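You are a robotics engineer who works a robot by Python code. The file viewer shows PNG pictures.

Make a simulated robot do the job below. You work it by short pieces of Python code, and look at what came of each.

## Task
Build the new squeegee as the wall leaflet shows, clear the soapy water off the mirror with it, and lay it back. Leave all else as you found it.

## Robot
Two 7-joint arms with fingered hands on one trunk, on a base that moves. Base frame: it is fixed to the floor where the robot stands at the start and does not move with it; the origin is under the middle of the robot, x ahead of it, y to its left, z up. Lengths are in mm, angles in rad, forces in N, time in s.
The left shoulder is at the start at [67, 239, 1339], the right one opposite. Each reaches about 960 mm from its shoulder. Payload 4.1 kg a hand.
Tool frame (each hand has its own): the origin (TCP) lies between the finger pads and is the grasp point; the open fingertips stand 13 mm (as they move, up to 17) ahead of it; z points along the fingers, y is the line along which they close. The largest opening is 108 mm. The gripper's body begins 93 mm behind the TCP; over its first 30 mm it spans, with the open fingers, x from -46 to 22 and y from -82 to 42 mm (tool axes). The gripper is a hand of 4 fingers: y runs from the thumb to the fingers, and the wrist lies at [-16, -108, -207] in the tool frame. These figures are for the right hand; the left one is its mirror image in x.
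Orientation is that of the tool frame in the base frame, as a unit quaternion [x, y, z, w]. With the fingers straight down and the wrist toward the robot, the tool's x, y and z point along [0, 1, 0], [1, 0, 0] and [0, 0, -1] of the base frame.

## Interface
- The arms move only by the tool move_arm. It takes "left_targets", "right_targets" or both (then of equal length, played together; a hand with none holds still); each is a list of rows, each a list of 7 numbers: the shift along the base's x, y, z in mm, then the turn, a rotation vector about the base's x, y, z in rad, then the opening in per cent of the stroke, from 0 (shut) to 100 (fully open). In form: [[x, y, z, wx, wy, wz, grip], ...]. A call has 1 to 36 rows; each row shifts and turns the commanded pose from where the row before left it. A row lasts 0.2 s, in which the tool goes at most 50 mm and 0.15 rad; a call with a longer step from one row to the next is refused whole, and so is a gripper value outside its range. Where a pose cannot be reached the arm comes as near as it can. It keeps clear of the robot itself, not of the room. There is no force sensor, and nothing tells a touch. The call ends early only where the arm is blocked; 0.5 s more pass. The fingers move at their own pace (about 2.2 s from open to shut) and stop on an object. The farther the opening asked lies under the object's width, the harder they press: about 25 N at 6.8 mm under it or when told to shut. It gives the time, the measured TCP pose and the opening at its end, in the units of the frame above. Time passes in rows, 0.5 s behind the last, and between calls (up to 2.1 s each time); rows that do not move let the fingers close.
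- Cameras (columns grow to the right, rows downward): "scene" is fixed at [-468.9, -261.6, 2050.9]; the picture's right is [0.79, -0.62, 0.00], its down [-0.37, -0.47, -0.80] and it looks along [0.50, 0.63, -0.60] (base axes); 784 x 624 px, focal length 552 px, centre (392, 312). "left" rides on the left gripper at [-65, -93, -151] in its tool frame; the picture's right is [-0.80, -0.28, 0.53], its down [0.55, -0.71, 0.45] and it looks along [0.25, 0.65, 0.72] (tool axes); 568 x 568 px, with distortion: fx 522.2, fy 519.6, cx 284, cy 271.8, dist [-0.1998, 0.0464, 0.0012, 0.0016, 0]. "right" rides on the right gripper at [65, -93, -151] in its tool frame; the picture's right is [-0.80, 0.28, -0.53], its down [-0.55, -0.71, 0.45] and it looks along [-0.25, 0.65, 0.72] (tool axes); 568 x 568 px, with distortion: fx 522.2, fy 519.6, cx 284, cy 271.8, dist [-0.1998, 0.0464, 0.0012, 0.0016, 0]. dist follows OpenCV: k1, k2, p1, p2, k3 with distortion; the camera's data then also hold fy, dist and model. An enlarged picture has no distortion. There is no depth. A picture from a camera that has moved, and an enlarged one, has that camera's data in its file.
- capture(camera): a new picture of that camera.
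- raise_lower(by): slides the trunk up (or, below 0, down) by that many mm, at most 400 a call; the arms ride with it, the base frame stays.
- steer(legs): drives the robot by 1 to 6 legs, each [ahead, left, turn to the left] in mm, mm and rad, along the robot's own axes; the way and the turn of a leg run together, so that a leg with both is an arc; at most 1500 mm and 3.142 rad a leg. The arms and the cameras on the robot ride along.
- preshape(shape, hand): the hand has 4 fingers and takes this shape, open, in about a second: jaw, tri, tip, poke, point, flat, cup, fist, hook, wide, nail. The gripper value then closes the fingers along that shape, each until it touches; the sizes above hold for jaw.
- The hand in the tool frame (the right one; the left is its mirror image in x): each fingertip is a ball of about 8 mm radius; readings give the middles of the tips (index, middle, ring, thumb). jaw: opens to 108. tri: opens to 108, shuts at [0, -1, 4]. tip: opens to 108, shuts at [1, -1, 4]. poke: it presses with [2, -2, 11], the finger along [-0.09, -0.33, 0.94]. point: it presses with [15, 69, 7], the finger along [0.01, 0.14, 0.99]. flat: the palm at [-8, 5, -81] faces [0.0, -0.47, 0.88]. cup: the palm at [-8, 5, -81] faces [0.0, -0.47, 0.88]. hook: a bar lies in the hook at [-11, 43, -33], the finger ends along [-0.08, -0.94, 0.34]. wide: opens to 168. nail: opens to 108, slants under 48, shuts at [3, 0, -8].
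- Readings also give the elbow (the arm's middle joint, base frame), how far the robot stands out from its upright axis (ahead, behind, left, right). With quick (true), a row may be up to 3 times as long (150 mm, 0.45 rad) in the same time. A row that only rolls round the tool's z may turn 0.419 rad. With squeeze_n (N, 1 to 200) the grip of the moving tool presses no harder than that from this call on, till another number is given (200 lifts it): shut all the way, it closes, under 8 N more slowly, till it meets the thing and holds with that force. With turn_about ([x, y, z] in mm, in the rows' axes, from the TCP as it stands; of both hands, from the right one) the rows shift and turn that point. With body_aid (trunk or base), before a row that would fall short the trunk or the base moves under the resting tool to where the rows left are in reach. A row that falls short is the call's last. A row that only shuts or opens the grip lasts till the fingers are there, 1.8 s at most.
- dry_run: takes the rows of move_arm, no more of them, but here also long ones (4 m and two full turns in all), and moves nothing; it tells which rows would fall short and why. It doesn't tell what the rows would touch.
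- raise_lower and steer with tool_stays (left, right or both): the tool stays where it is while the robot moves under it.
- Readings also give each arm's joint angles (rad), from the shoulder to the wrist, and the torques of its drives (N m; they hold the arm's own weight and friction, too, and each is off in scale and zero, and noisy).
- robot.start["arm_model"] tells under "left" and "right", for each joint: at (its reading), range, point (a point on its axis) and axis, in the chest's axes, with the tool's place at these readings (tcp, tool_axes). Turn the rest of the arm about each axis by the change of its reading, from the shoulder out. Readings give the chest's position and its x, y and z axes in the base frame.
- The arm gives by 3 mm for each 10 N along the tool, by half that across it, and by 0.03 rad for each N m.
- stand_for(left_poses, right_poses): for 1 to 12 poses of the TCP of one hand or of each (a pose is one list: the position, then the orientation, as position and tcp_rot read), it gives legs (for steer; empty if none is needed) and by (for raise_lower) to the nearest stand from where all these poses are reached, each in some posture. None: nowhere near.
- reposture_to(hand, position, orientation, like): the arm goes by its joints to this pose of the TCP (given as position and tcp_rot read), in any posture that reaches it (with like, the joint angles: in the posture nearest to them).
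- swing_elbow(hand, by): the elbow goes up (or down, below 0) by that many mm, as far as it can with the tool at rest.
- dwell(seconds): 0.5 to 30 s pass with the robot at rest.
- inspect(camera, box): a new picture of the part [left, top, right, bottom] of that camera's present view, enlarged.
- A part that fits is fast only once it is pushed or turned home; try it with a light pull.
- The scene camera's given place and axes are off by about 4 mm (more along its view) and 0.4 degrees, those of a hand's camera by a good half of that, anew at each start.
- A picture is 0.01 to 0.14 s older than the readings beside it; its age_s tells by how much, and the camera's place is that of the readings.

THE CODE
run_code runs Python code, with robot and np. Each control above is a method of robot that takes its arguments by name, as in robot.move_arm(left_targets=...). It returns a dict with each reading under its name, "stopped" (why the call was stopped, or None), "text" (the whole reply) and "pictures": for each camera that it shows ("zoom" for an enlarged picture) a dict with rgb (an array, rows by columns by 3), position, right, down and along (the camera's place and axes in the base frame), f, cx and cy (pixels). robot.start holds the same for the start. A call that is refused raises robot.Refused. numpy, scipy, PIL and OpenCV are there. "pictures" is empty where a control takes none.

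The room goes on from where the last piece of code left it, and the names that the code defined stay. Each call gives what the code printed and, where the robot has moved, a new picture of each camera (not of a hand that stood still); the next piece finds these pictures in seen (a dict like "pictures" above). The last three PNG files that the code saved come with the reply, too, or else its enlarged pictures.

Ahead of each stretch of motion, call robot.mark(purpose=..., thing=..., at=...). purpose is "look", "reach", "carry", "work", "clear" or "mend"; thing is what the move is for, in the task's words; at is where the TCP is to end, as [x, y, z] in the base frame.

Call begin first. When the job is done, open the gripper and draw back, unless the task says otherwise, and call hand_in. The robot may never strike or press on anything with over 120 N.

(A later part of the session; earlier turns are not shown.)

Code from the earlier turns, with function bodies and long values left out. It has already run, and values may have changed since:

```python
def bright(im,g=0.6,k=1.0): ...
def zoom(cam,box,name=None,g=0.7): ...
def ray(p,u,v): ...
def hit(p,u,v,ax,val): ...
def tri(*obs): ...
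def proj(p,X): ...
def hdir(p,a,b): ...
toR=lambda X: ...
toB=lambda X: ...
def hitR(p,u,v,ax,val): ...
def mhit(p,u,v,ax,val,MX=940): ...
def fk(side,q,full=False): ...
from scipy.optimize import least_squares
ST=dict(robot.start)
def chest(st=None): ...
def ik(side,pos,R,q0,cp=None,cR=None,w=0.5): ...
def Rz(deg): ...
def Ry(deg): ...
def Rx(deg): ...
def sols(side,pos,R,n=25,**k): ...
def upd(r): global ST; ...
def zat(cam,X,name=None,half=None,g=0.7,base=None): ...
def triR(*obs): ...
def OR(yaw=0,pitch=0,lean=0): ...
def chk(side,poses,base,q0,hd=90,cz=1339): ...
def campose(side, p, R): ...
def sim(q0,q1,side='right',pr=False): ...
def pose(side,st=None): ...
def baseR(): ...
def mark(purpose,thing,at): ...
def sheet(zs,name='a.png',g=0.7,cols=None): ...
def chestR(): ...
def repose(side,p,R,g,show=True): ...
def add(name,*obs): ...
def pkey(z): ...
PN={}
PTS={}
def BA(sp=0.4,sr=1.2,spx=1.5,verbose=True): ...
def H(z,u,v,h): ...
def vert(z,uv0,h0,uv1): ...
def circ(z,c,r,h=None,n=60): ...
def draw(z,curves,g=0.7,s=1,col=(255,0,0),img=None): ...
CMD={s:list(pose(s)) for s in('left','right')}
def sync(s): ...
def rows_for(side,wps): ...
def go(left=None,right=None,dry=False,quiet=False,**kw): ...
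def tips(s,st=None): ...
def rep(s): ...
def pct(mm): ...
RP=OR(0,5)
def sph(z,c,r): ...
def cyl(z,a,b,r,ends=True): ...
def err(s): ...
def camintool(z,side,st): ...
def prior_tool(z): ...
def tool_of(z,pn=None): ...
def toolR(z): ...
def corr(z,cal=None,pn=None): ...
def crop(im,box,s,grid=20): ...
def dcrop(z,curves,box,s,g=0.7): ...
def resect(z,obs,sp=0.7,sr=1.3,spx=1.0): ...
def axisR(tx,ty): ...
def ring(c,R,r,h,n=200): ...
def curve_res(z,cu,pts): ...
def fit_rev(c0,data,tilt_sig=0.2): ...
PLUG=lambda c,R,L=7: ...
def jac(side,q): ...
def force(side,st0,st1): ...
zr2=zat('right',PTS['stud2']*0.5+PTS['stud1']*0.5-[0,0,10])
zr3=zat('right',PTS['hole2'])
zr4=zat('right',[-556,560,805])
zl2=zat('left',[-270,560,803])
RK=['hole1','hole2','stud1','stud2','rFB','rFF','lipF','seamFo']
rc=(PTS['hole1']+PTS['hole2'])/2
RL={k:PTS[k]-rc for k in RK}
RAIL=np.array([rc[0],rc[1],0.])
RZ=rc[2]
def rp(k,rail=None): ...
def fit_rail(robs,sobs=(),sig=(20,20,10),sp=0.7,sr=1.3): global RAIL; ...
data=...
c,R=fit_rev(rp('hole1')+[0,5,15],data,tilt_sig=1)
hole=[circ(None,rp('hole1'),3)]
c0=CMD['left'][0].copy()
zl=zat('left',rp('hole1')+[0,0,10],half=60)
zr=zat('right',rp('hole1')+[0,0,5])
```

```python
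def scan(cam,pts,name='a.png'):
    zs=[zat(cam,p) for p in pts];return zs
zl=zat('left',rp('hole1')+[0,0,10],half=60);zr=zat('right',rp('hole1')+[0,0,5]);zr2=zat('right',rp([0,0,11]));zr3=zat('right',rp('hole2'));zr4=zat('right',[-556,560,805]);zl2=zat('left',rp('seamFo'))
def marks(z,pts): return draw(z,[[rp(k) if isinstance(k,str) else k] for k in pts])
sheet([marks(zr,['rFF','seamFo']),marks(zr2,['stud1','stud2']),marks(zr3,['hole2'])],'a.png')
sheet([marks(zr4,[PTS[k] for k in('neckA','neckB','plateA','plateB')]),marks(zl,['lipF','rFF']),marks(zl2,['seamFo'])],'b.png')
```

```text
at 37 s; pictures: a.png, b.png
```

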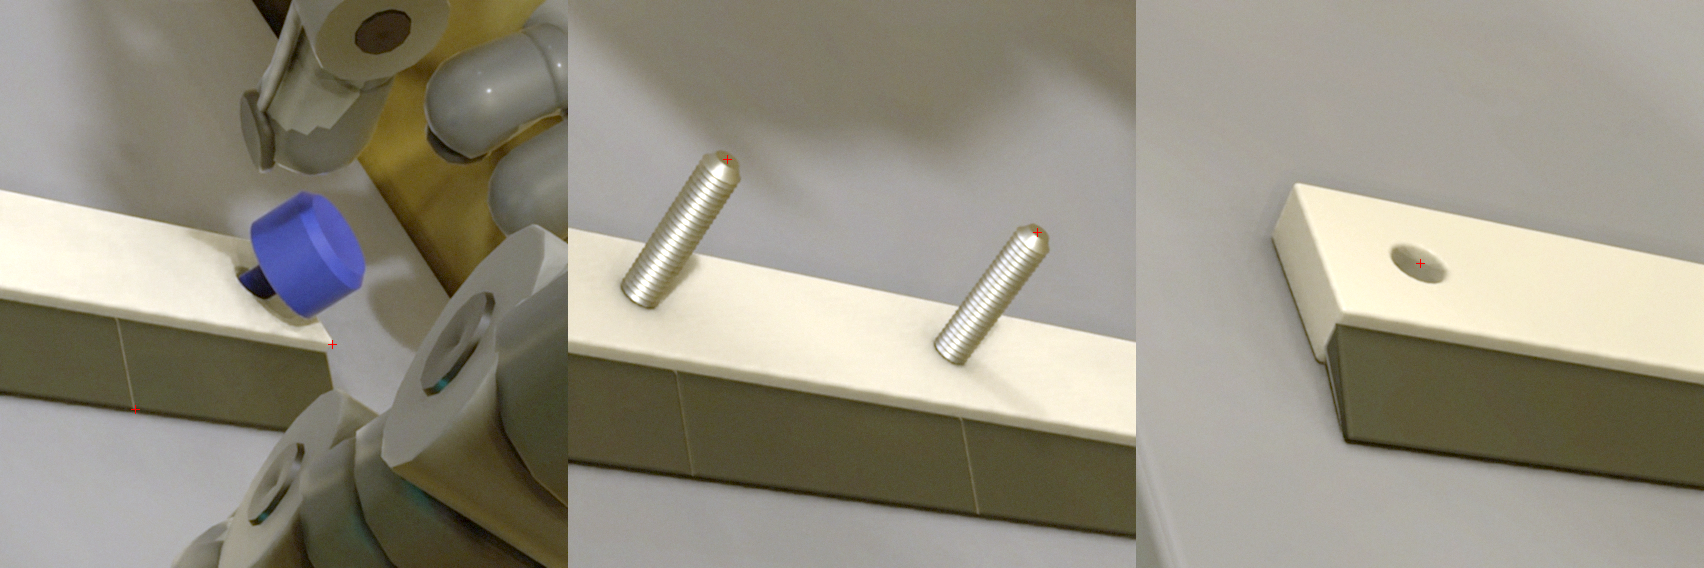

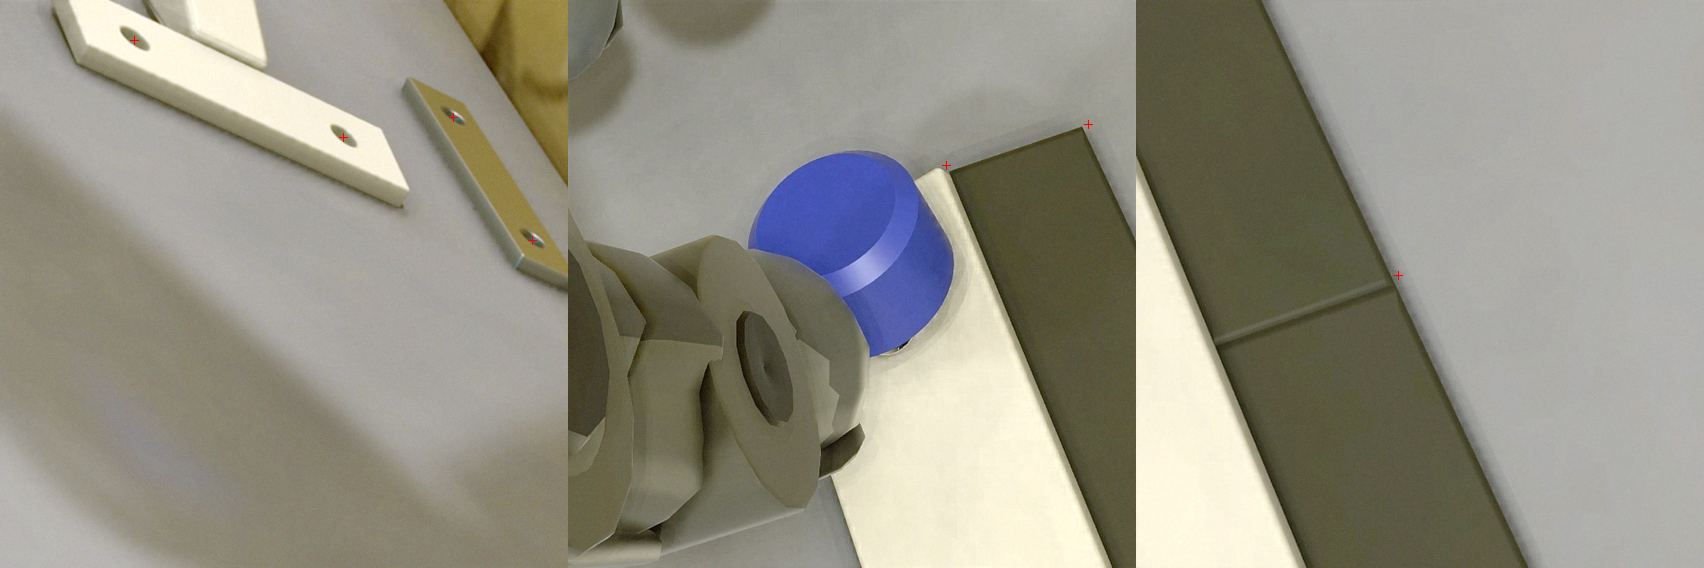

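```python
RP2=OR(0,2)
tg=np.array([-285.95,592.35,822.85]);mark('mend','first blue plug',tg)
r=go(left=[(tg+[0.8,1.5,9],RP2,pct(24),2),(tg+[0.8,1.5,0],RP2,pct(24),2),(tg,RP2,0,4),(None,None,0,1)],squeeze_n=8);print(ST['left_fingertips'])
zl=zat('left',rp('hole1')+[0,0,10],half=60);zr=zat('right',rp('hole1')+[0,0,5]);sheet([zl,crop(draw(zr,[[rp('rFF')]]),(160,160,400,380),3)])
```

```text
left t 40.7 tcp [-286.6   592.98  822.3 ] err [-0.65  0.63 -0.55] rot err mrad [ 3.29  1.21 -2.15] gap 8.2 
   q [ 0.62  0.12 -0.87  1.21 -0.05 -1.13  1.08] tau [15.85  0.24  5.09  6.57 -1.8   0.54  0.21] elbow [-523.  219. 1036.]
["left joints allow a turn about the tool's z of: [1.745, -1.047]"]
[[-9.5, 13.2, 4.8], [9.1, 9.7, 4.3], [26.9, -5.0, -70.4], [1.2, -13.2, 3.7]]
at 41 s; pictures: scene, left, a.png
```

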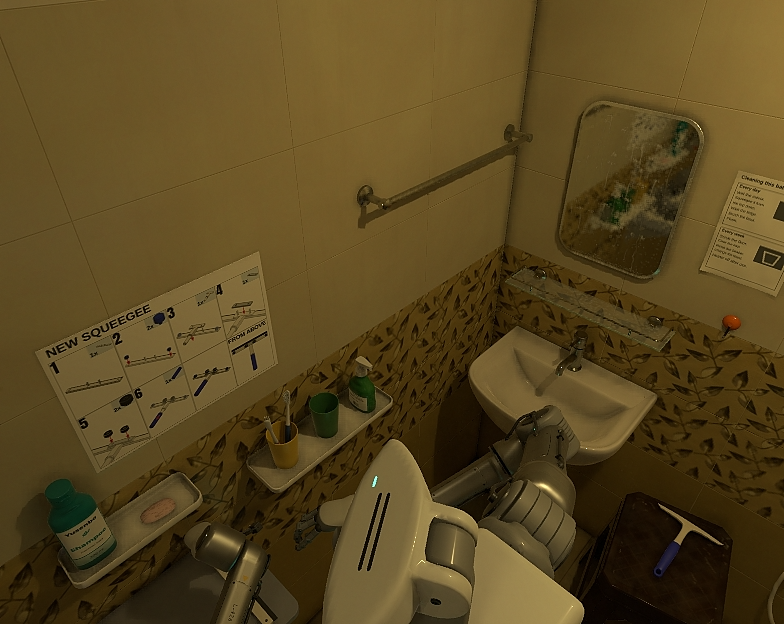

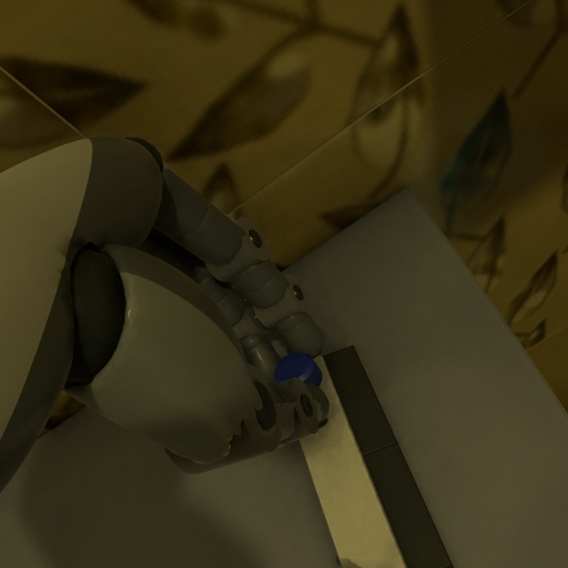

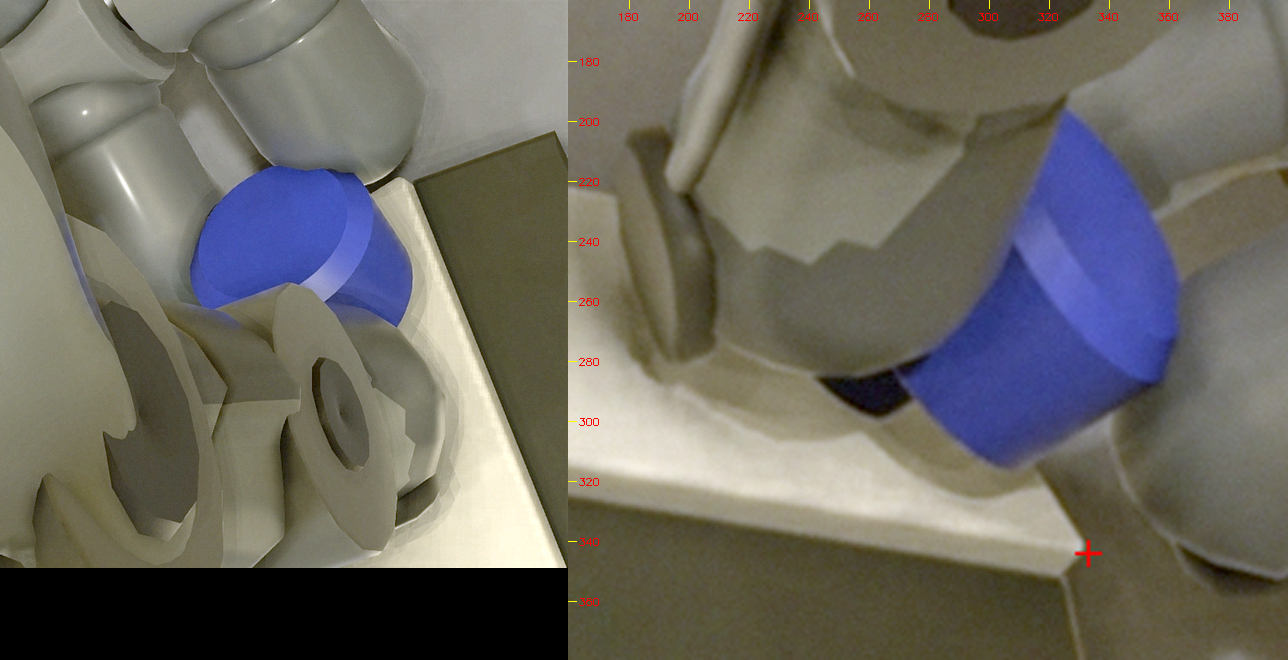

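```python
c0=CMD['left'][0].copy();tg=c0+np.array([-0.62,-0.79,0])*4.6;mark('mend','first blue plug',tg)
r=go(left=[(None,None,pct(16),1),(None,None,None,1),(tg,None,None,4)]);print(ST['left_fingertips'])
zl=zat('left',rp('hole1')+[0,0,10],half=60);zr=zat('right',rp('hole1')+[0,0,5]);sheet([zl,crop(draw(zr,[[rp('rFF')]]),(160,160,400,380),3)])
```

```text
left t 42.9 tcp [-289.42  589.66  821.9 ] err [-0.62  0.94 -0.95] rot err mrad [ 3.29  1.21 -2.15] gap 16.8 
   q [ 0.61  0.12 -0.87  1.23 -0.05 -1.13  1.07] tau [16.23  0.73  5.11  8.09 -2.21  0.6   0.15] elbow [-530.  214. 1036.]
["left joints allow a turn about the tool's z of: [1.745, -1.047]"]
[[-9.9, 17.1, 5.1], [9.0, 14.8, 3.6], [27.2, -5.1, -68.5], [0.4, -16.4, 3.1]]
at 43 s; pictures: scene, left, a.png
```

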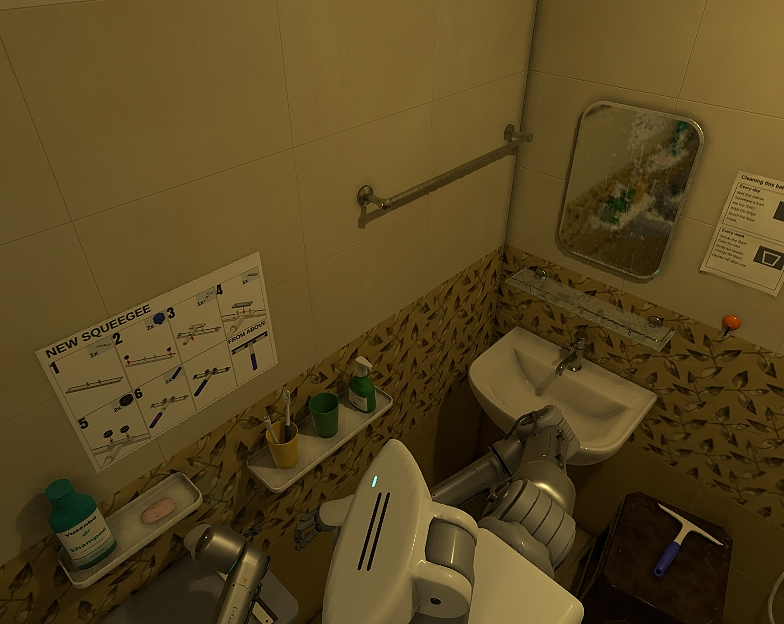

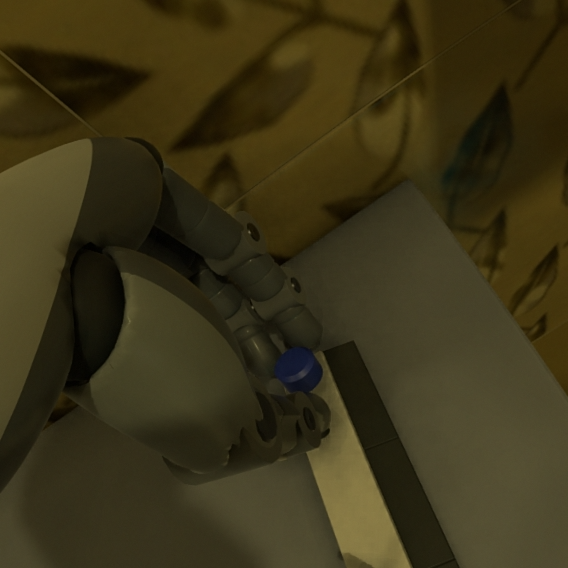

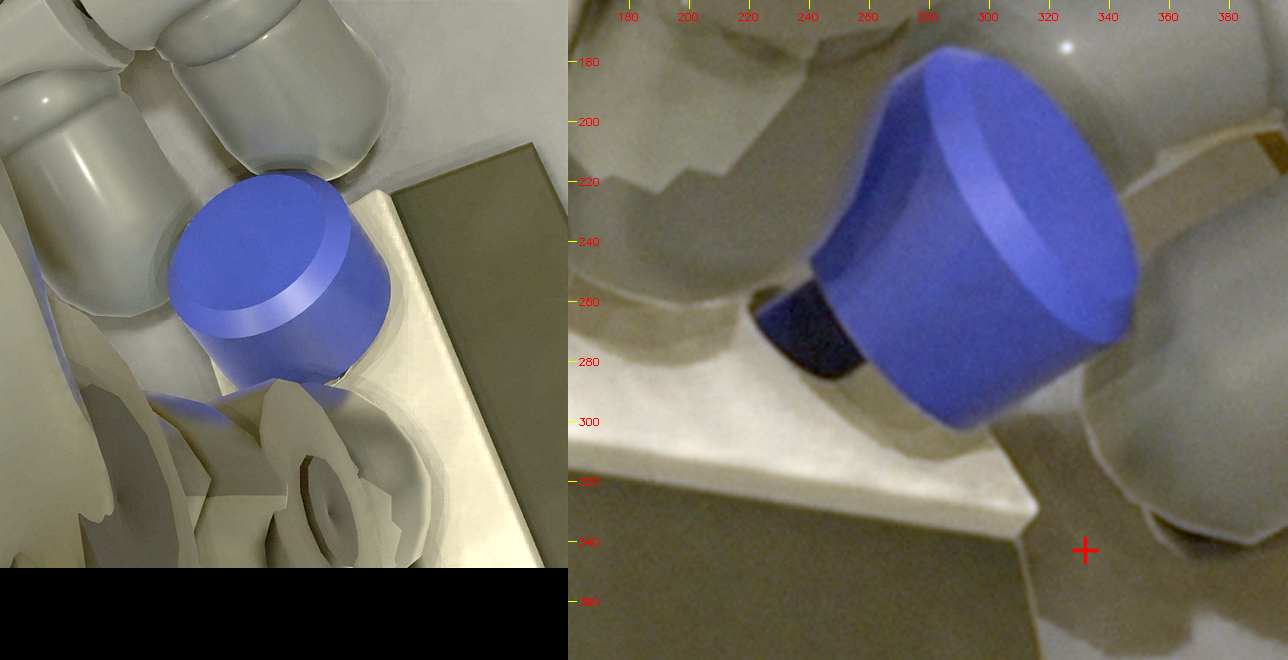

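```python
c0=CMD['left'][0].copy();tg=c0+[0,0,26];mark('mend','first blue plug',tg)
r=go(left=[(c0+[1,1.5,4],RP2,pct(20),1),(tg,RP,pct(20),2)])
r=upd(robot.preshape(shape='poke',hand='left'));print(ST['left_fingertips'],ST['left_finger_gap']);rep('left')
```

```text
left t 43.9 tcp [-288.87  589.98  848.2 ] err [-0.07  1.26 -0.65] rot err mrad [-4.84  1.99 -1.94] gap 20.4 
   q [ 0.6   0.14 -0.86  1.31 -0.09 -1.18  1.07] tau [16.77  0.21  5.9   7.84 -2.02  0.79  0.19] elbow [-537.  211. 1034.]
["left joints allow a turn about the tool's z of: [2.094, -1.047]"]
[[-1.4, 4.3, 5.2], [10.1, -3.0, -45.6], [26.7, -7.1, -56.9], [-6.1, -1.5, -38.2]] 0.2
left t 45.5 tcp [-289.34  588.84  847.9 ] err [-0.54  0.12 -0.95] rot err mrad [ 0.83 -2.7   3.84] gap 0.2 
   q [ 0.59  0.14 -0.86  1.32 -0.1  -1.18  1.08] tau [16.25  0.88  5.86  7.76 -2.14  0.76  0.21] elbow [-537.  212. 1034.]
at 45 s; pictures: scene, left
```

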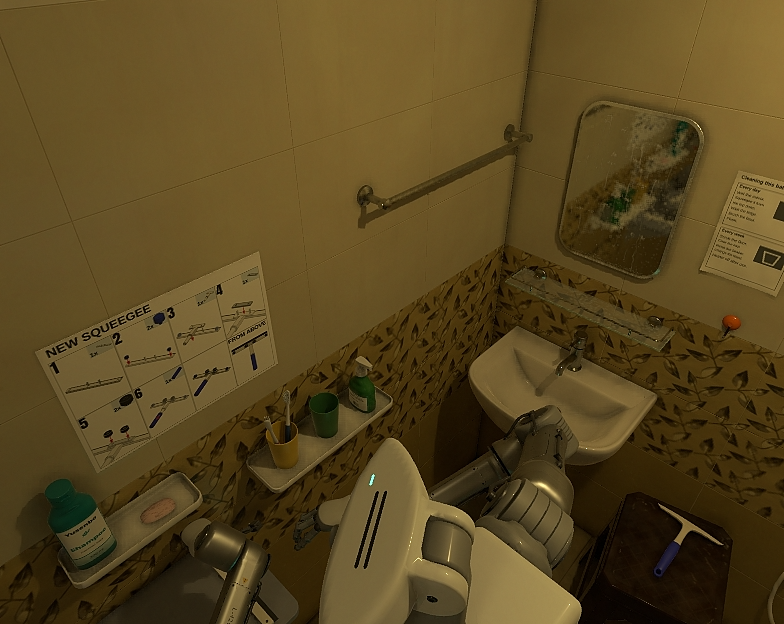

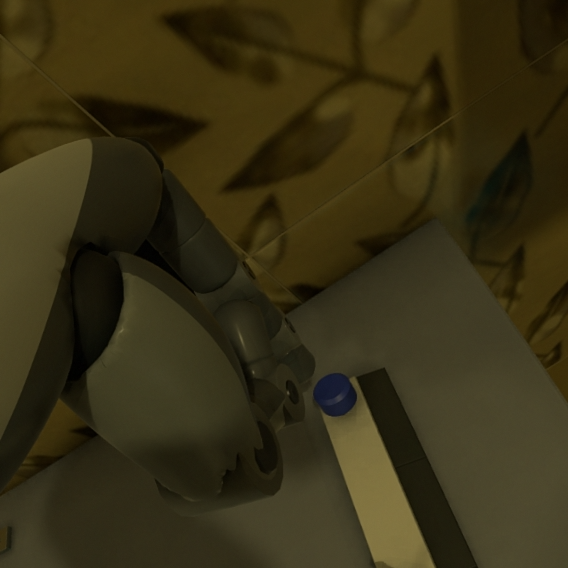

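```python
zl=zat('left',rp('hole1')+[0,0,14],half=60);zr=zat('right',rp('hole1')+[0,0,15]);zr2=zat('right',rp([0,0,11]));zr3=zat('right',rp('hole2'));zl2=zat('left',rp('seamFo'))
sheet([marks(zr,['rFF','seamFo']),marks(zr2,['stud1','stud2']),marks(zr3,['hole2'])],'a.png')
sheet([marks(zl,['lipF','rFF']),marks(zl2,['seamFo'])],'b.png')
sheet([crop(zl,(160,170,400,400),3),crop(zr,(160,130,400,380),3)],'c.png')
```

```text
at 45 s; pictures: a.png, b.png, c.png
```

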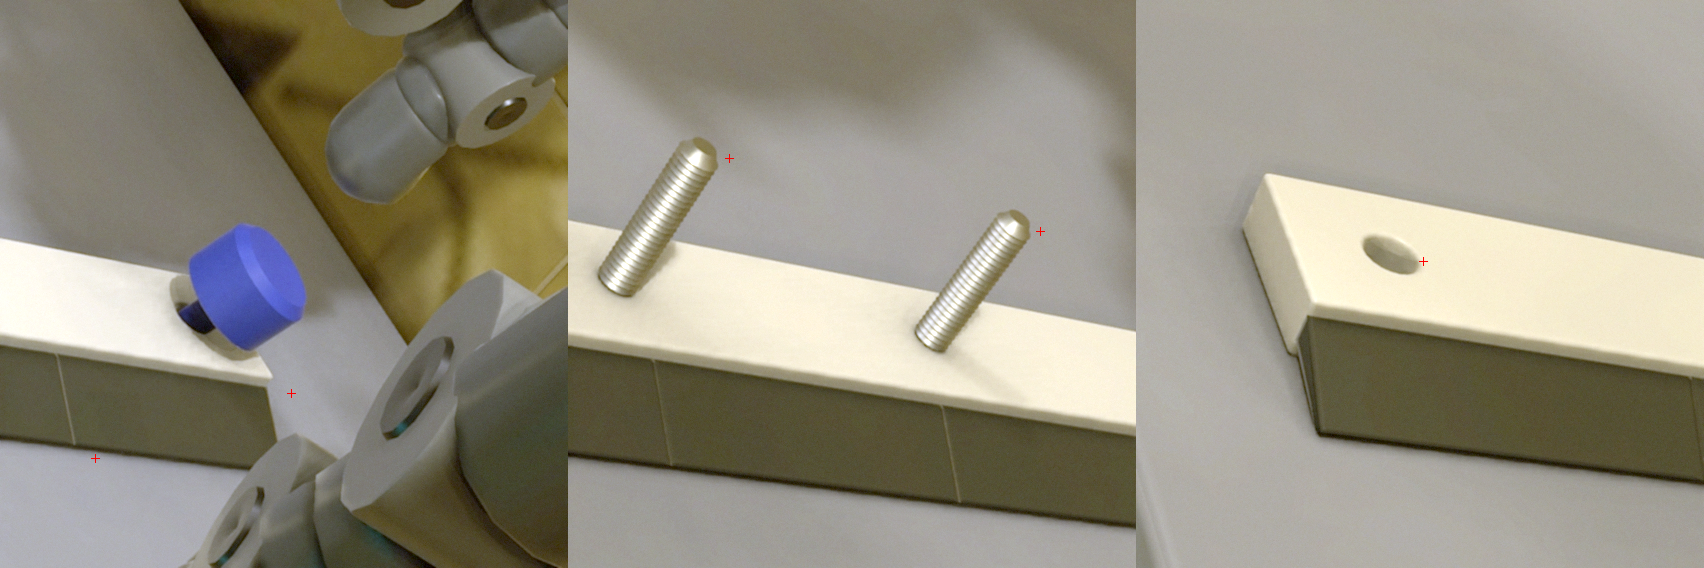

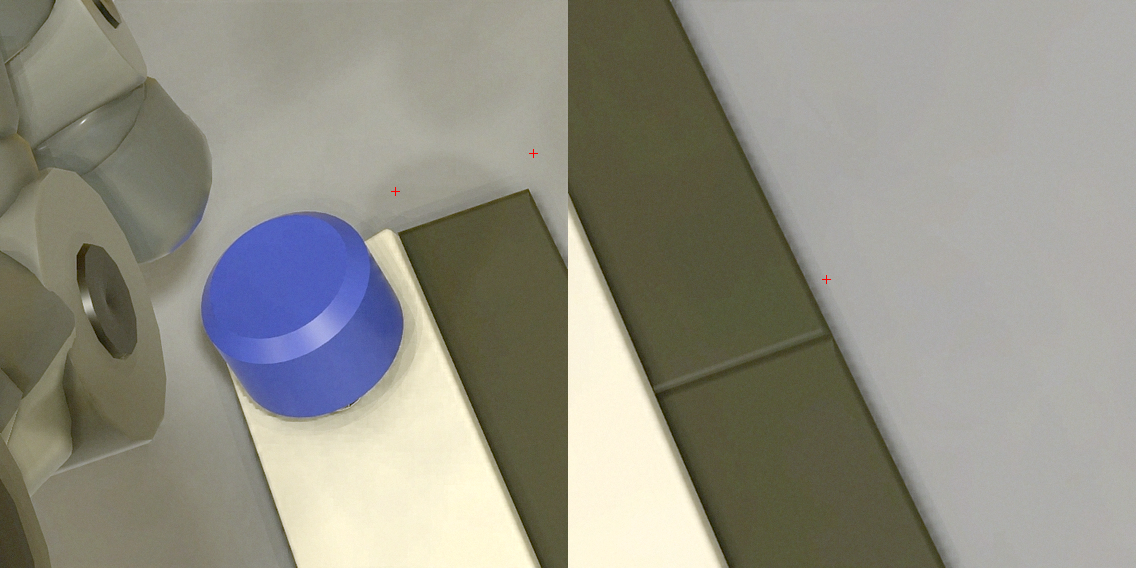

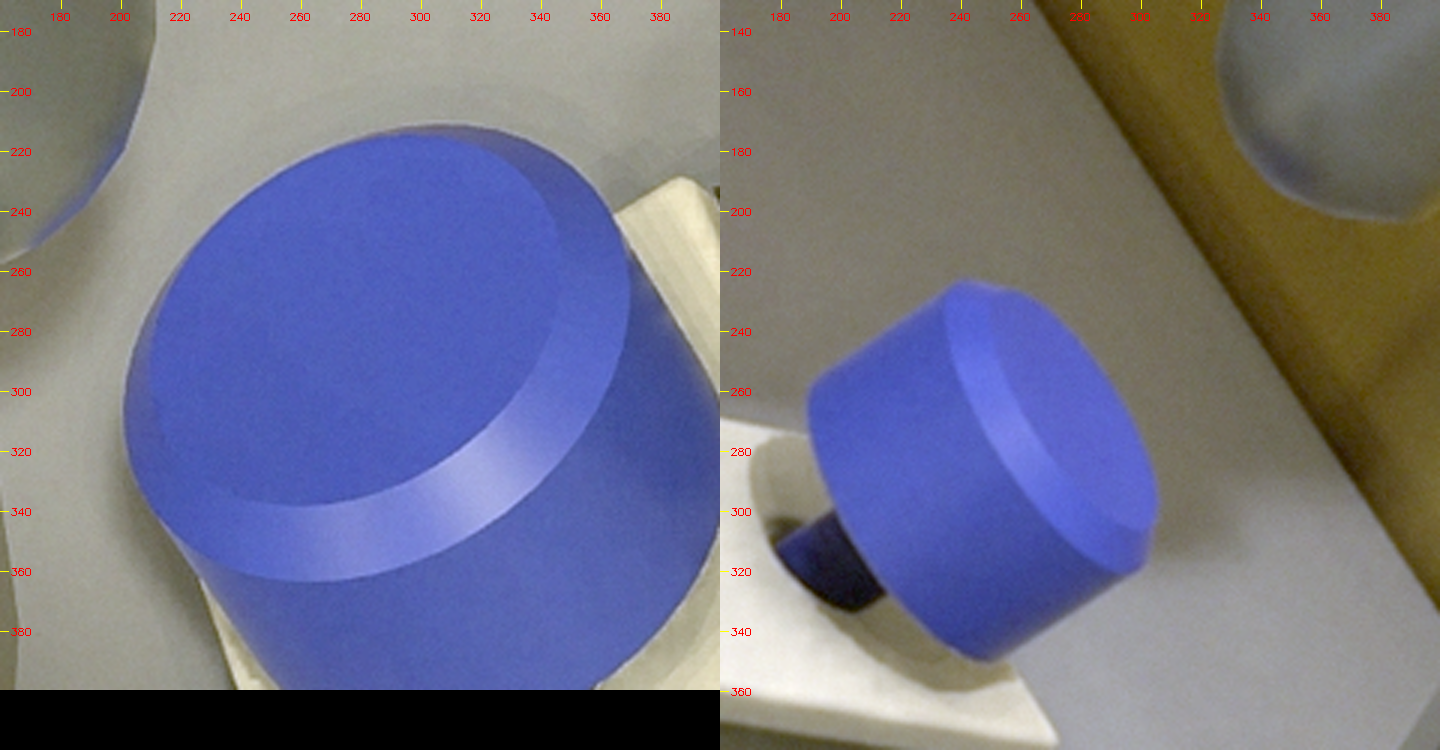

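```python
fit_rail([(zr,'rFF',272,378),(zr,'seamFo',75,444),(zr2,'stud1',448,217),(zr2,'stud2',133,145),(zr3,'hole2',255,255),(zl,'lipF',529,190),(zl2,'seamFo',261,331),(zl,'rFF',390,230)])
data=[(zl,6.5,0,[(300,214),(325,221),(342,238),(346,262),(336,290),(315,316),(285,334),(258,338),(230,332),(210,300),(220,262),(250,231)]),(zl,8,-1.5,[(310,211),(345,221),(366,248),(368,280),(350,318),(320,346),(285,361),(250,362),(218,347),(201,308)]),(zl,8,-10,[(403,325),(392,360),(360,396),(325,414),(285,415)]),
 (zr,6.5,0,[(250,240),(255,262),(268,284),(285,301),(298,306),(270,235),(292,261),(304,286)]),(zr,8,-1.5,[(234,238),(240,262),(254,287),(272,308),(290,319)]),(zr,8,-10,[(189,265),(194,288),(207,313),(226,338),(245,349)])]
c,R=fit_rev(rp('hole1')+[0,5,15],data,tilt_sig=1)
print('pin tip',c+R@[0,0,-17],'hole',rp('hole1'),'tool',toolR(zl)[0],'CMD',CMD['left'][0],'tips',tips('left')[0])
def fit_sph(c0,data,r=7.7):
    s=least_squares(lambda x:np.concatenate([curve_res(z,sph(z,x,r),pts) for z,pts in data]),c0);print('sphere',s.x,s.fun.round(1));return s.x
ft=fit_sph(tips('left')[0],[(zr,[(326,150),(330,175),(345,193),(368,201),(388,203)]),(zl,[(211,170),(202,218),(172,252),(205,135)])])
print('tip in tool',toolR(zl)[1].T@(ft-toolR(zl)[0]))
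sheet([draw(z,PLUG(c,R)+[sph(z,ft,7.7)]) for z in(zl,zr)])
```

```text
left [-0.12 -0.11 -0.19 -0.1   0.03 -0.11]
right [ 0.12  0.12 -0.27 -1.79  0.06 -0.04]
RAIL [-287.85  491.93    0.9 ] res [-0.5 -0.5 -0.5  0.3  0.5  0.2  1.   0.6 -0.4 -0.5  0.2  0.1 -0.1 -0.  -0.  -0. ]
centre [-286.37  594.45  821.88] axis [0.18 0.18 0.97] rms 1.25
pin tip [-289.39  591.46  805.42] hole [-289.2   590.91  807.74] tool [-289.81  588.69  848.32] CMD [-288.8   588.72  848.85] tips [-287.95  593.58  843.1 ]
sphere [-288.13  596.12  844.18] [ 4.2  0.2 -1.1  0.1 -2.3  2.1 -1.  -2.   1. ]
tip in tool [-1.7   7.03  4.78]
at 45 s; pictures: a.png
```

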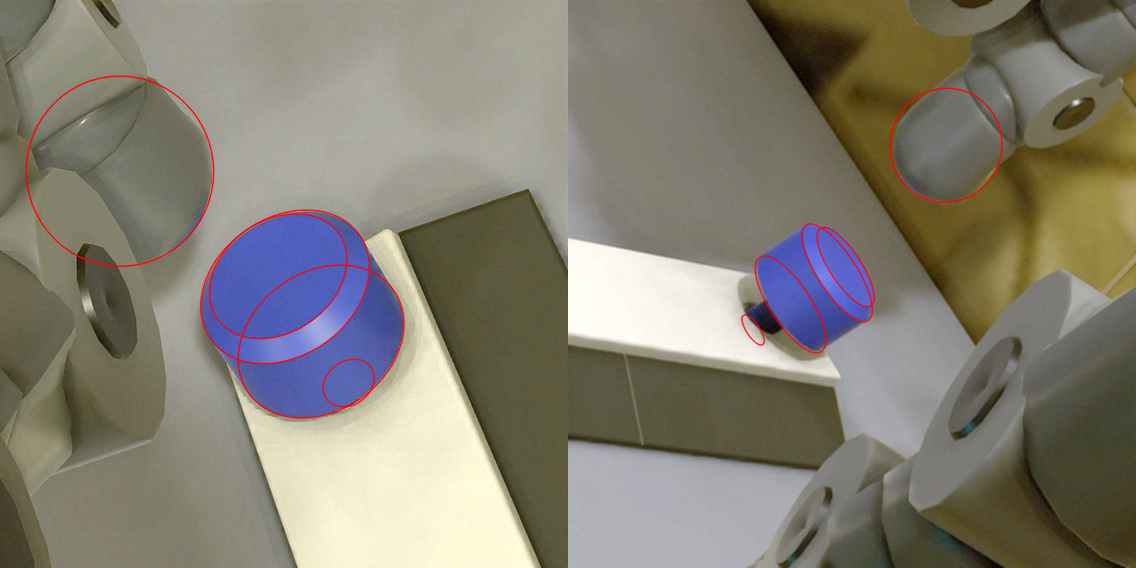

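```python
p=np.array([-288.7,586.85,835.8]);mark('mend','first blue plug',p+[-2.9,-3.6,-4])
st0=dict(ST)
r=go(left=[(p+[0,0,2],RP,None,2),(p-[0,0,4],RP,None,3),(p+[-2.9,-3.6,-4],RP,None,4)]);print(ST['left_fingertips'],force('left',st0,ST))
zl=zat('left',rp('hole1')+[0,0,10],half=60);zr=zat('right',rp('hole1')+[0,0,5]);sheet([zl,crop(draw(zr,[[rp('rFF')]]),(160,130,400,380),3)])
```

```text
left t 47.8 tcp [-291.67  582.71  833.1 ] err [-0.07 -0.54  1.3 ] rot err mrad [ 2.98 -0.77  1.93] gap 0.2 
   q [ 0.57  0.13 -0.87  1.3  -0.12 -1.15  1.09] tau [14.85  0.86  5.16  6.8  -1.39  0.34  0.11] elbow [-537.  206. 1025.]
["left joints allow a turn about the tool's z of: [2.094, -1.047]"]
[[-3.1, -3.0, 3.8], [10.4, -4.2, -49.3], [26.6, -8.4, -60.3], [-5.8, -4.4, -44.0]] [0.25 2.38 2.53]
at 48 s; pictures: scene, left, a.png
```

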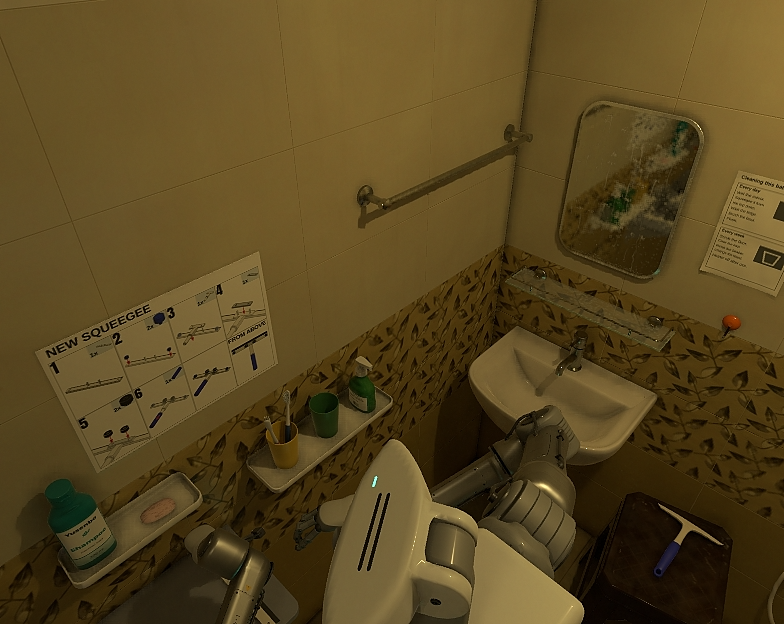

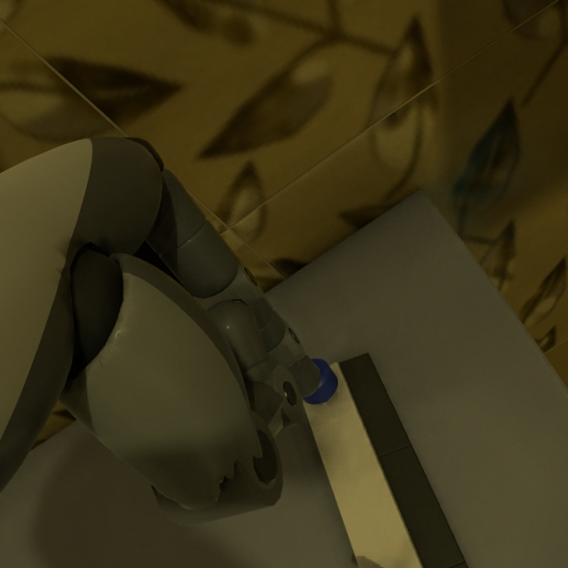

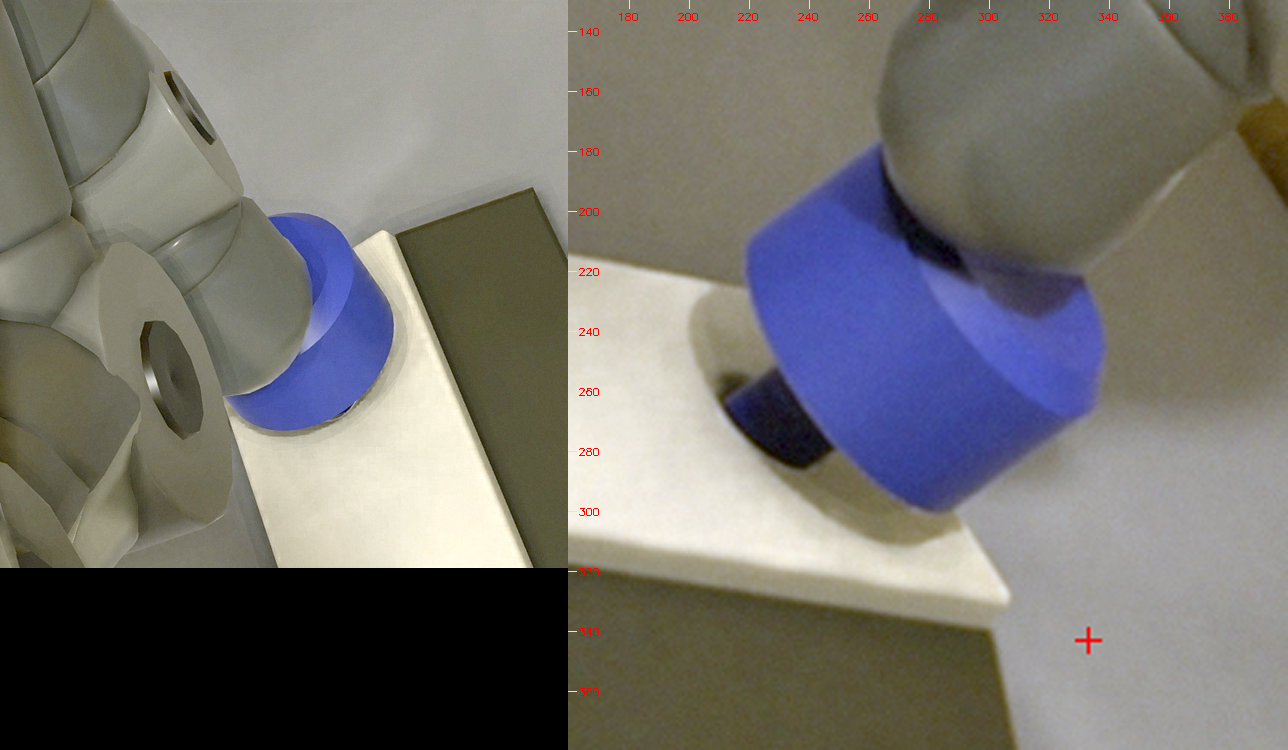

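```python
zl=zat('left',rp('hole1')+[0,-4,10],half=60);zr=zat('right',rp('hole1')+[0,-4,10]);zr2=zat('right',rp([0,-4,11]));zr3=zat('right',rp('hole2'));zl2=zat('left',rp('seamFo'))
sheet([marks(zr,['rFF','seamFo']),marks(zr2,['stud1','stud2']),marks(zr3,['hole2'])],'a.png')
sheet([marks(zl,['lipF','rFF']),marks(zl2,['seamFo'])],'b.png')
sheet([crop(zl,(160,150,400,420),3),crop(zr,(180,130,400,380),3)],'c.png')
```

```text
at 48 s; pictures: a.png, b.png, c.png
```

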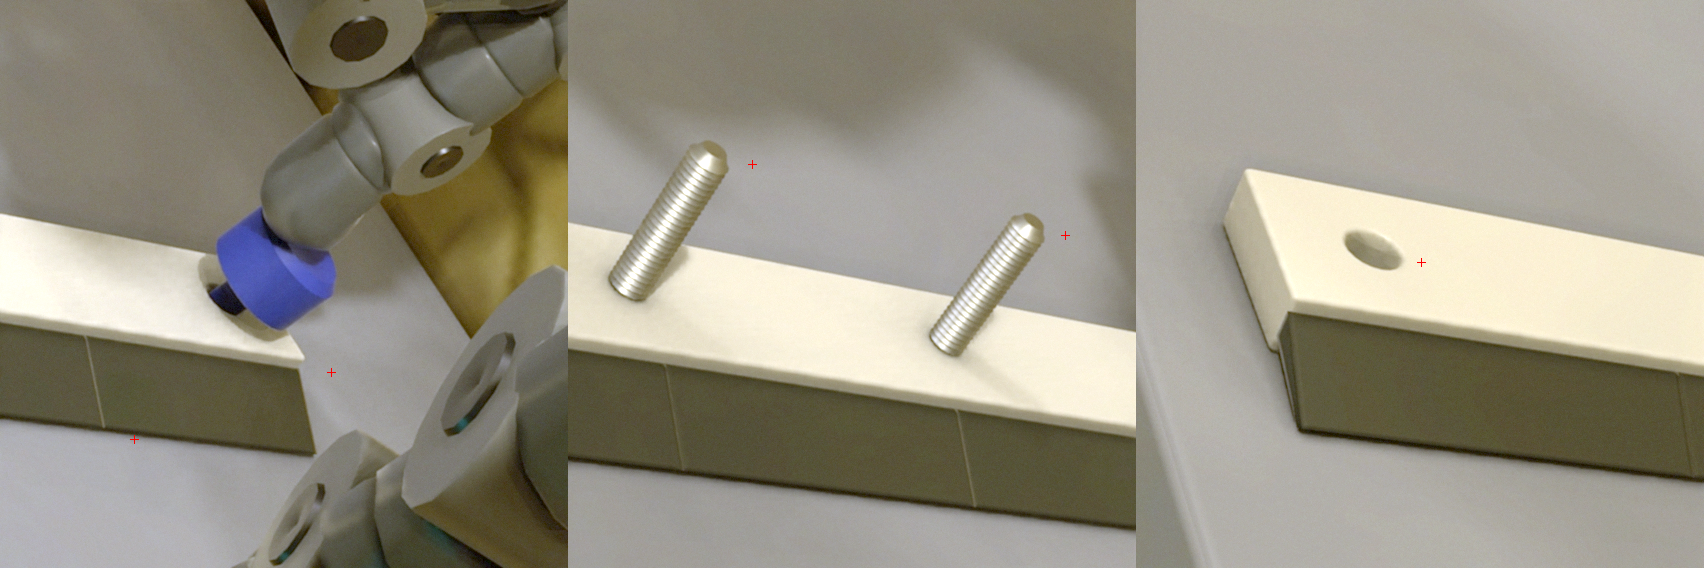

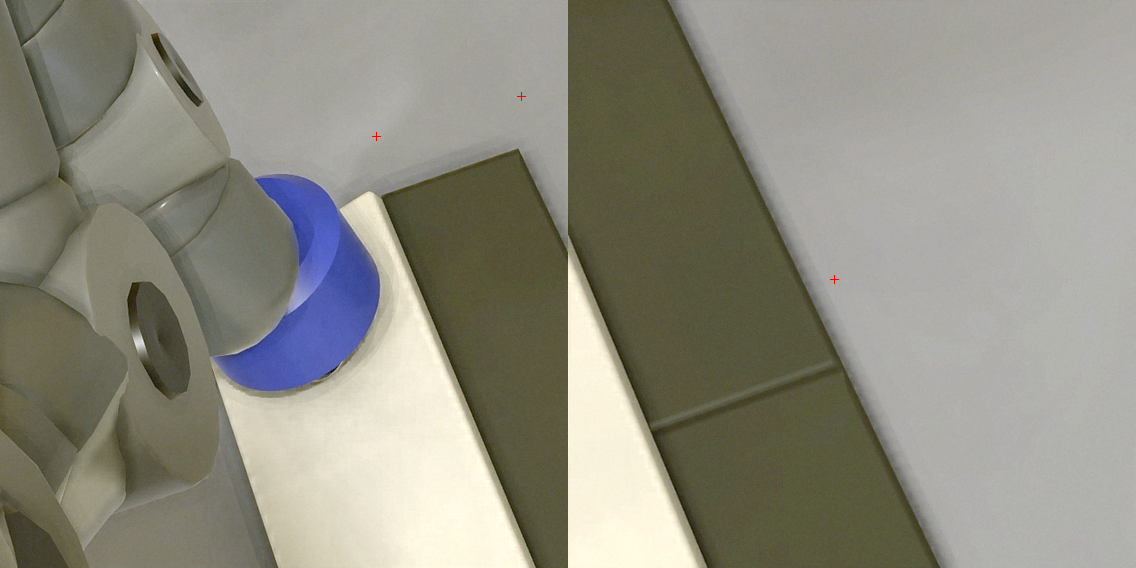

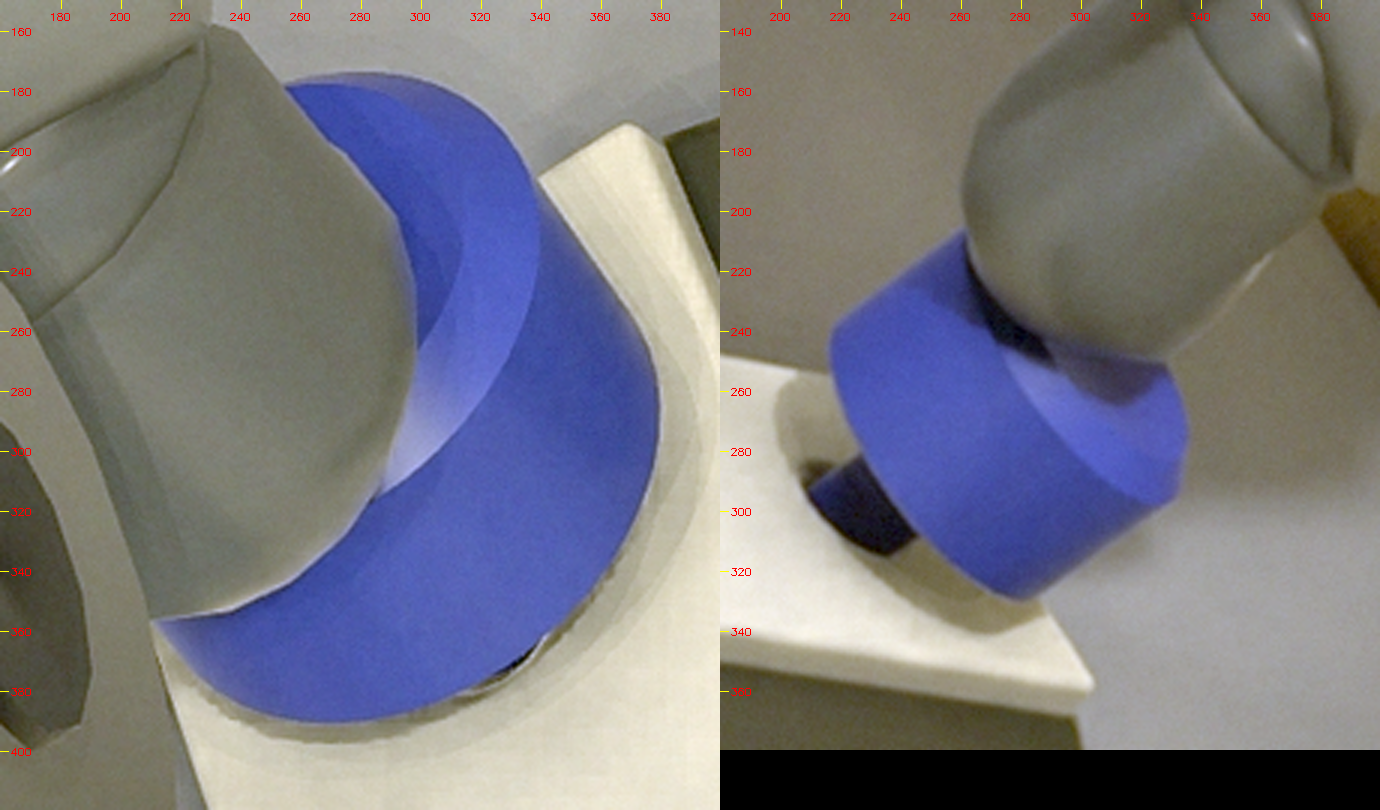

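```python
fit_rail([(zr,'rFF',304,358),(zr,'seamFo',104,428),(zr,'lipF',315,454),(zr2,'stud1',462,220),(zr2,'stud2',144,149),(zr3,'hole2',237,250),(zl,'lipF',519,150),(zl2,'seamFo',271,364),(zl,'rFF',371,192)])
data=[(zl,6.5,0,[(270,177),(292,184),(308,203),(314,228),(308,252)]),(zl,8,-1.5,[(280,173),(310,180),(332,200),(340,228),(332,262),(312,292),(292,311)]),(zl,8,-10,[(380,285),(374,317),(352,354),(320,378),(280,390),(245,387)]),
 (zr,6.5,0,[(334,268),(310,276),(325,282)]),(zr,8,-1.5,[(275,250),(290,272),(308,290),(325,298)]),(zr,8,-10,[(217,247),(223,269),(238,295),(258,318),(277,329)])]
c,R=fit_rev(rp('hole1')+[0,5,15],data,tilt_sig=1)
print('pin tip',c+R@[0,0,-17],'hole',rp('hole1'),'tool',toolR(zl)[0],'CMD',CMD['left'][0],'tips',tips('left')[0])
ft=fit_sph(tips('left')[0],[(zr,[(261,195),(266,220),(282,240),(305,247),(325,249)]),(zl,[(298,250),(293,295),(262,340),(292,222)])])
print('tip in tool',toolR(zl)[1].T@(ft-toolR(zl)[0]),'in plug',R.T@(ft-c))
sheet([draw(z,PLUG(c,R)+[sph(z,ft,7.7)]) for z in(zl,zr)])
```

```text
left [ 0.15  0.28 -0.95 -0.08 -0.04  0.23]
right [-0.15 -0.27 -0.02 -0.71  0.1   0.04]
RAIL [-289.13  486.6     1.2 ] res [-0.8  0.9 -0.4 -1.4  0.4 -0.3  0.7  0.7  0.2  0.  -0.4 -0.2 -0.1  0.2 -0.  -0.4  0.3  0.3]
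centre [-288.48  588.54  822.29] axis [0.17 0.17 0.97] rms 1.17
pin tip [-291.36  585.7   805.78] hole [-290.99  585.57  807.74] tool [-291.68  583.32  832.37] CMD [-291.6   583.25  831.8 ] tips [-288.57  580.07  829.05]
sphere [-289.    583.23  830.41] [ 1.8 -0.1 -1.4  1.2 -0.9  0.9  0.3 -1.1 -0.1]
tip in tool [-2.67 -0.27  1.95] in plug [-1.81 -6.59  6.91]
at 48 s; pictures: a.png
```

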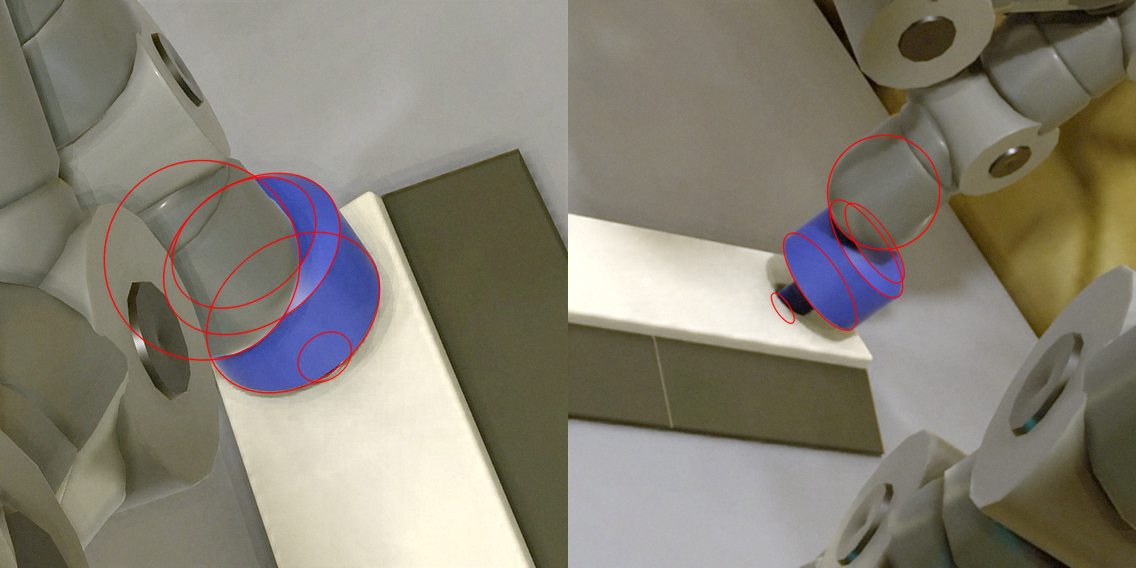

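```python
c0=CMD['left'][0].copy();tg=c0+[-2.2,0,-4.5];mark('mend','first blue plug',tg)
r=go(left=[(c0+[-0.4,0,-2.5],RP,None,2),(tg,RP,None,3)]);print(ST['left_fingertips'],force('left',st0,ST))
zl=zat('left',rp('hole1')+[0,0,10],half=60);zr=zat('right',rp('hole1')+[0,0,5]);sheet([zl,crop(draw(zr,[[rp('rFF')]]),(160,130,400,380),3)])
```

```text
left t 49.3 tcp [-292.79  583.38  833.4 ] err [1.01 0.13 6.1 ] rot err mrad [ 6.67 -4.97 -0.25] gap 0.2 
   q [ 0.58  0.15 -0.88  1.3  -0.11 -1.14  1.11] tau [11.32  3.21  4.43  3.93 -0.27 -0.59 -0.03] elbow [-537.  206. 1028.]
["left joints allow a turn about the tool's z of: [2.094, -1.047]"]
[[-2.8, 1.2, 3.2], [10.4, -4.2, -49.3], [26.6, -8.4, -60.3], [-5.8, -4.4, -44.0]] [2.05 2.94 9.72]
at 49 s; pictures: scene, a.png
```

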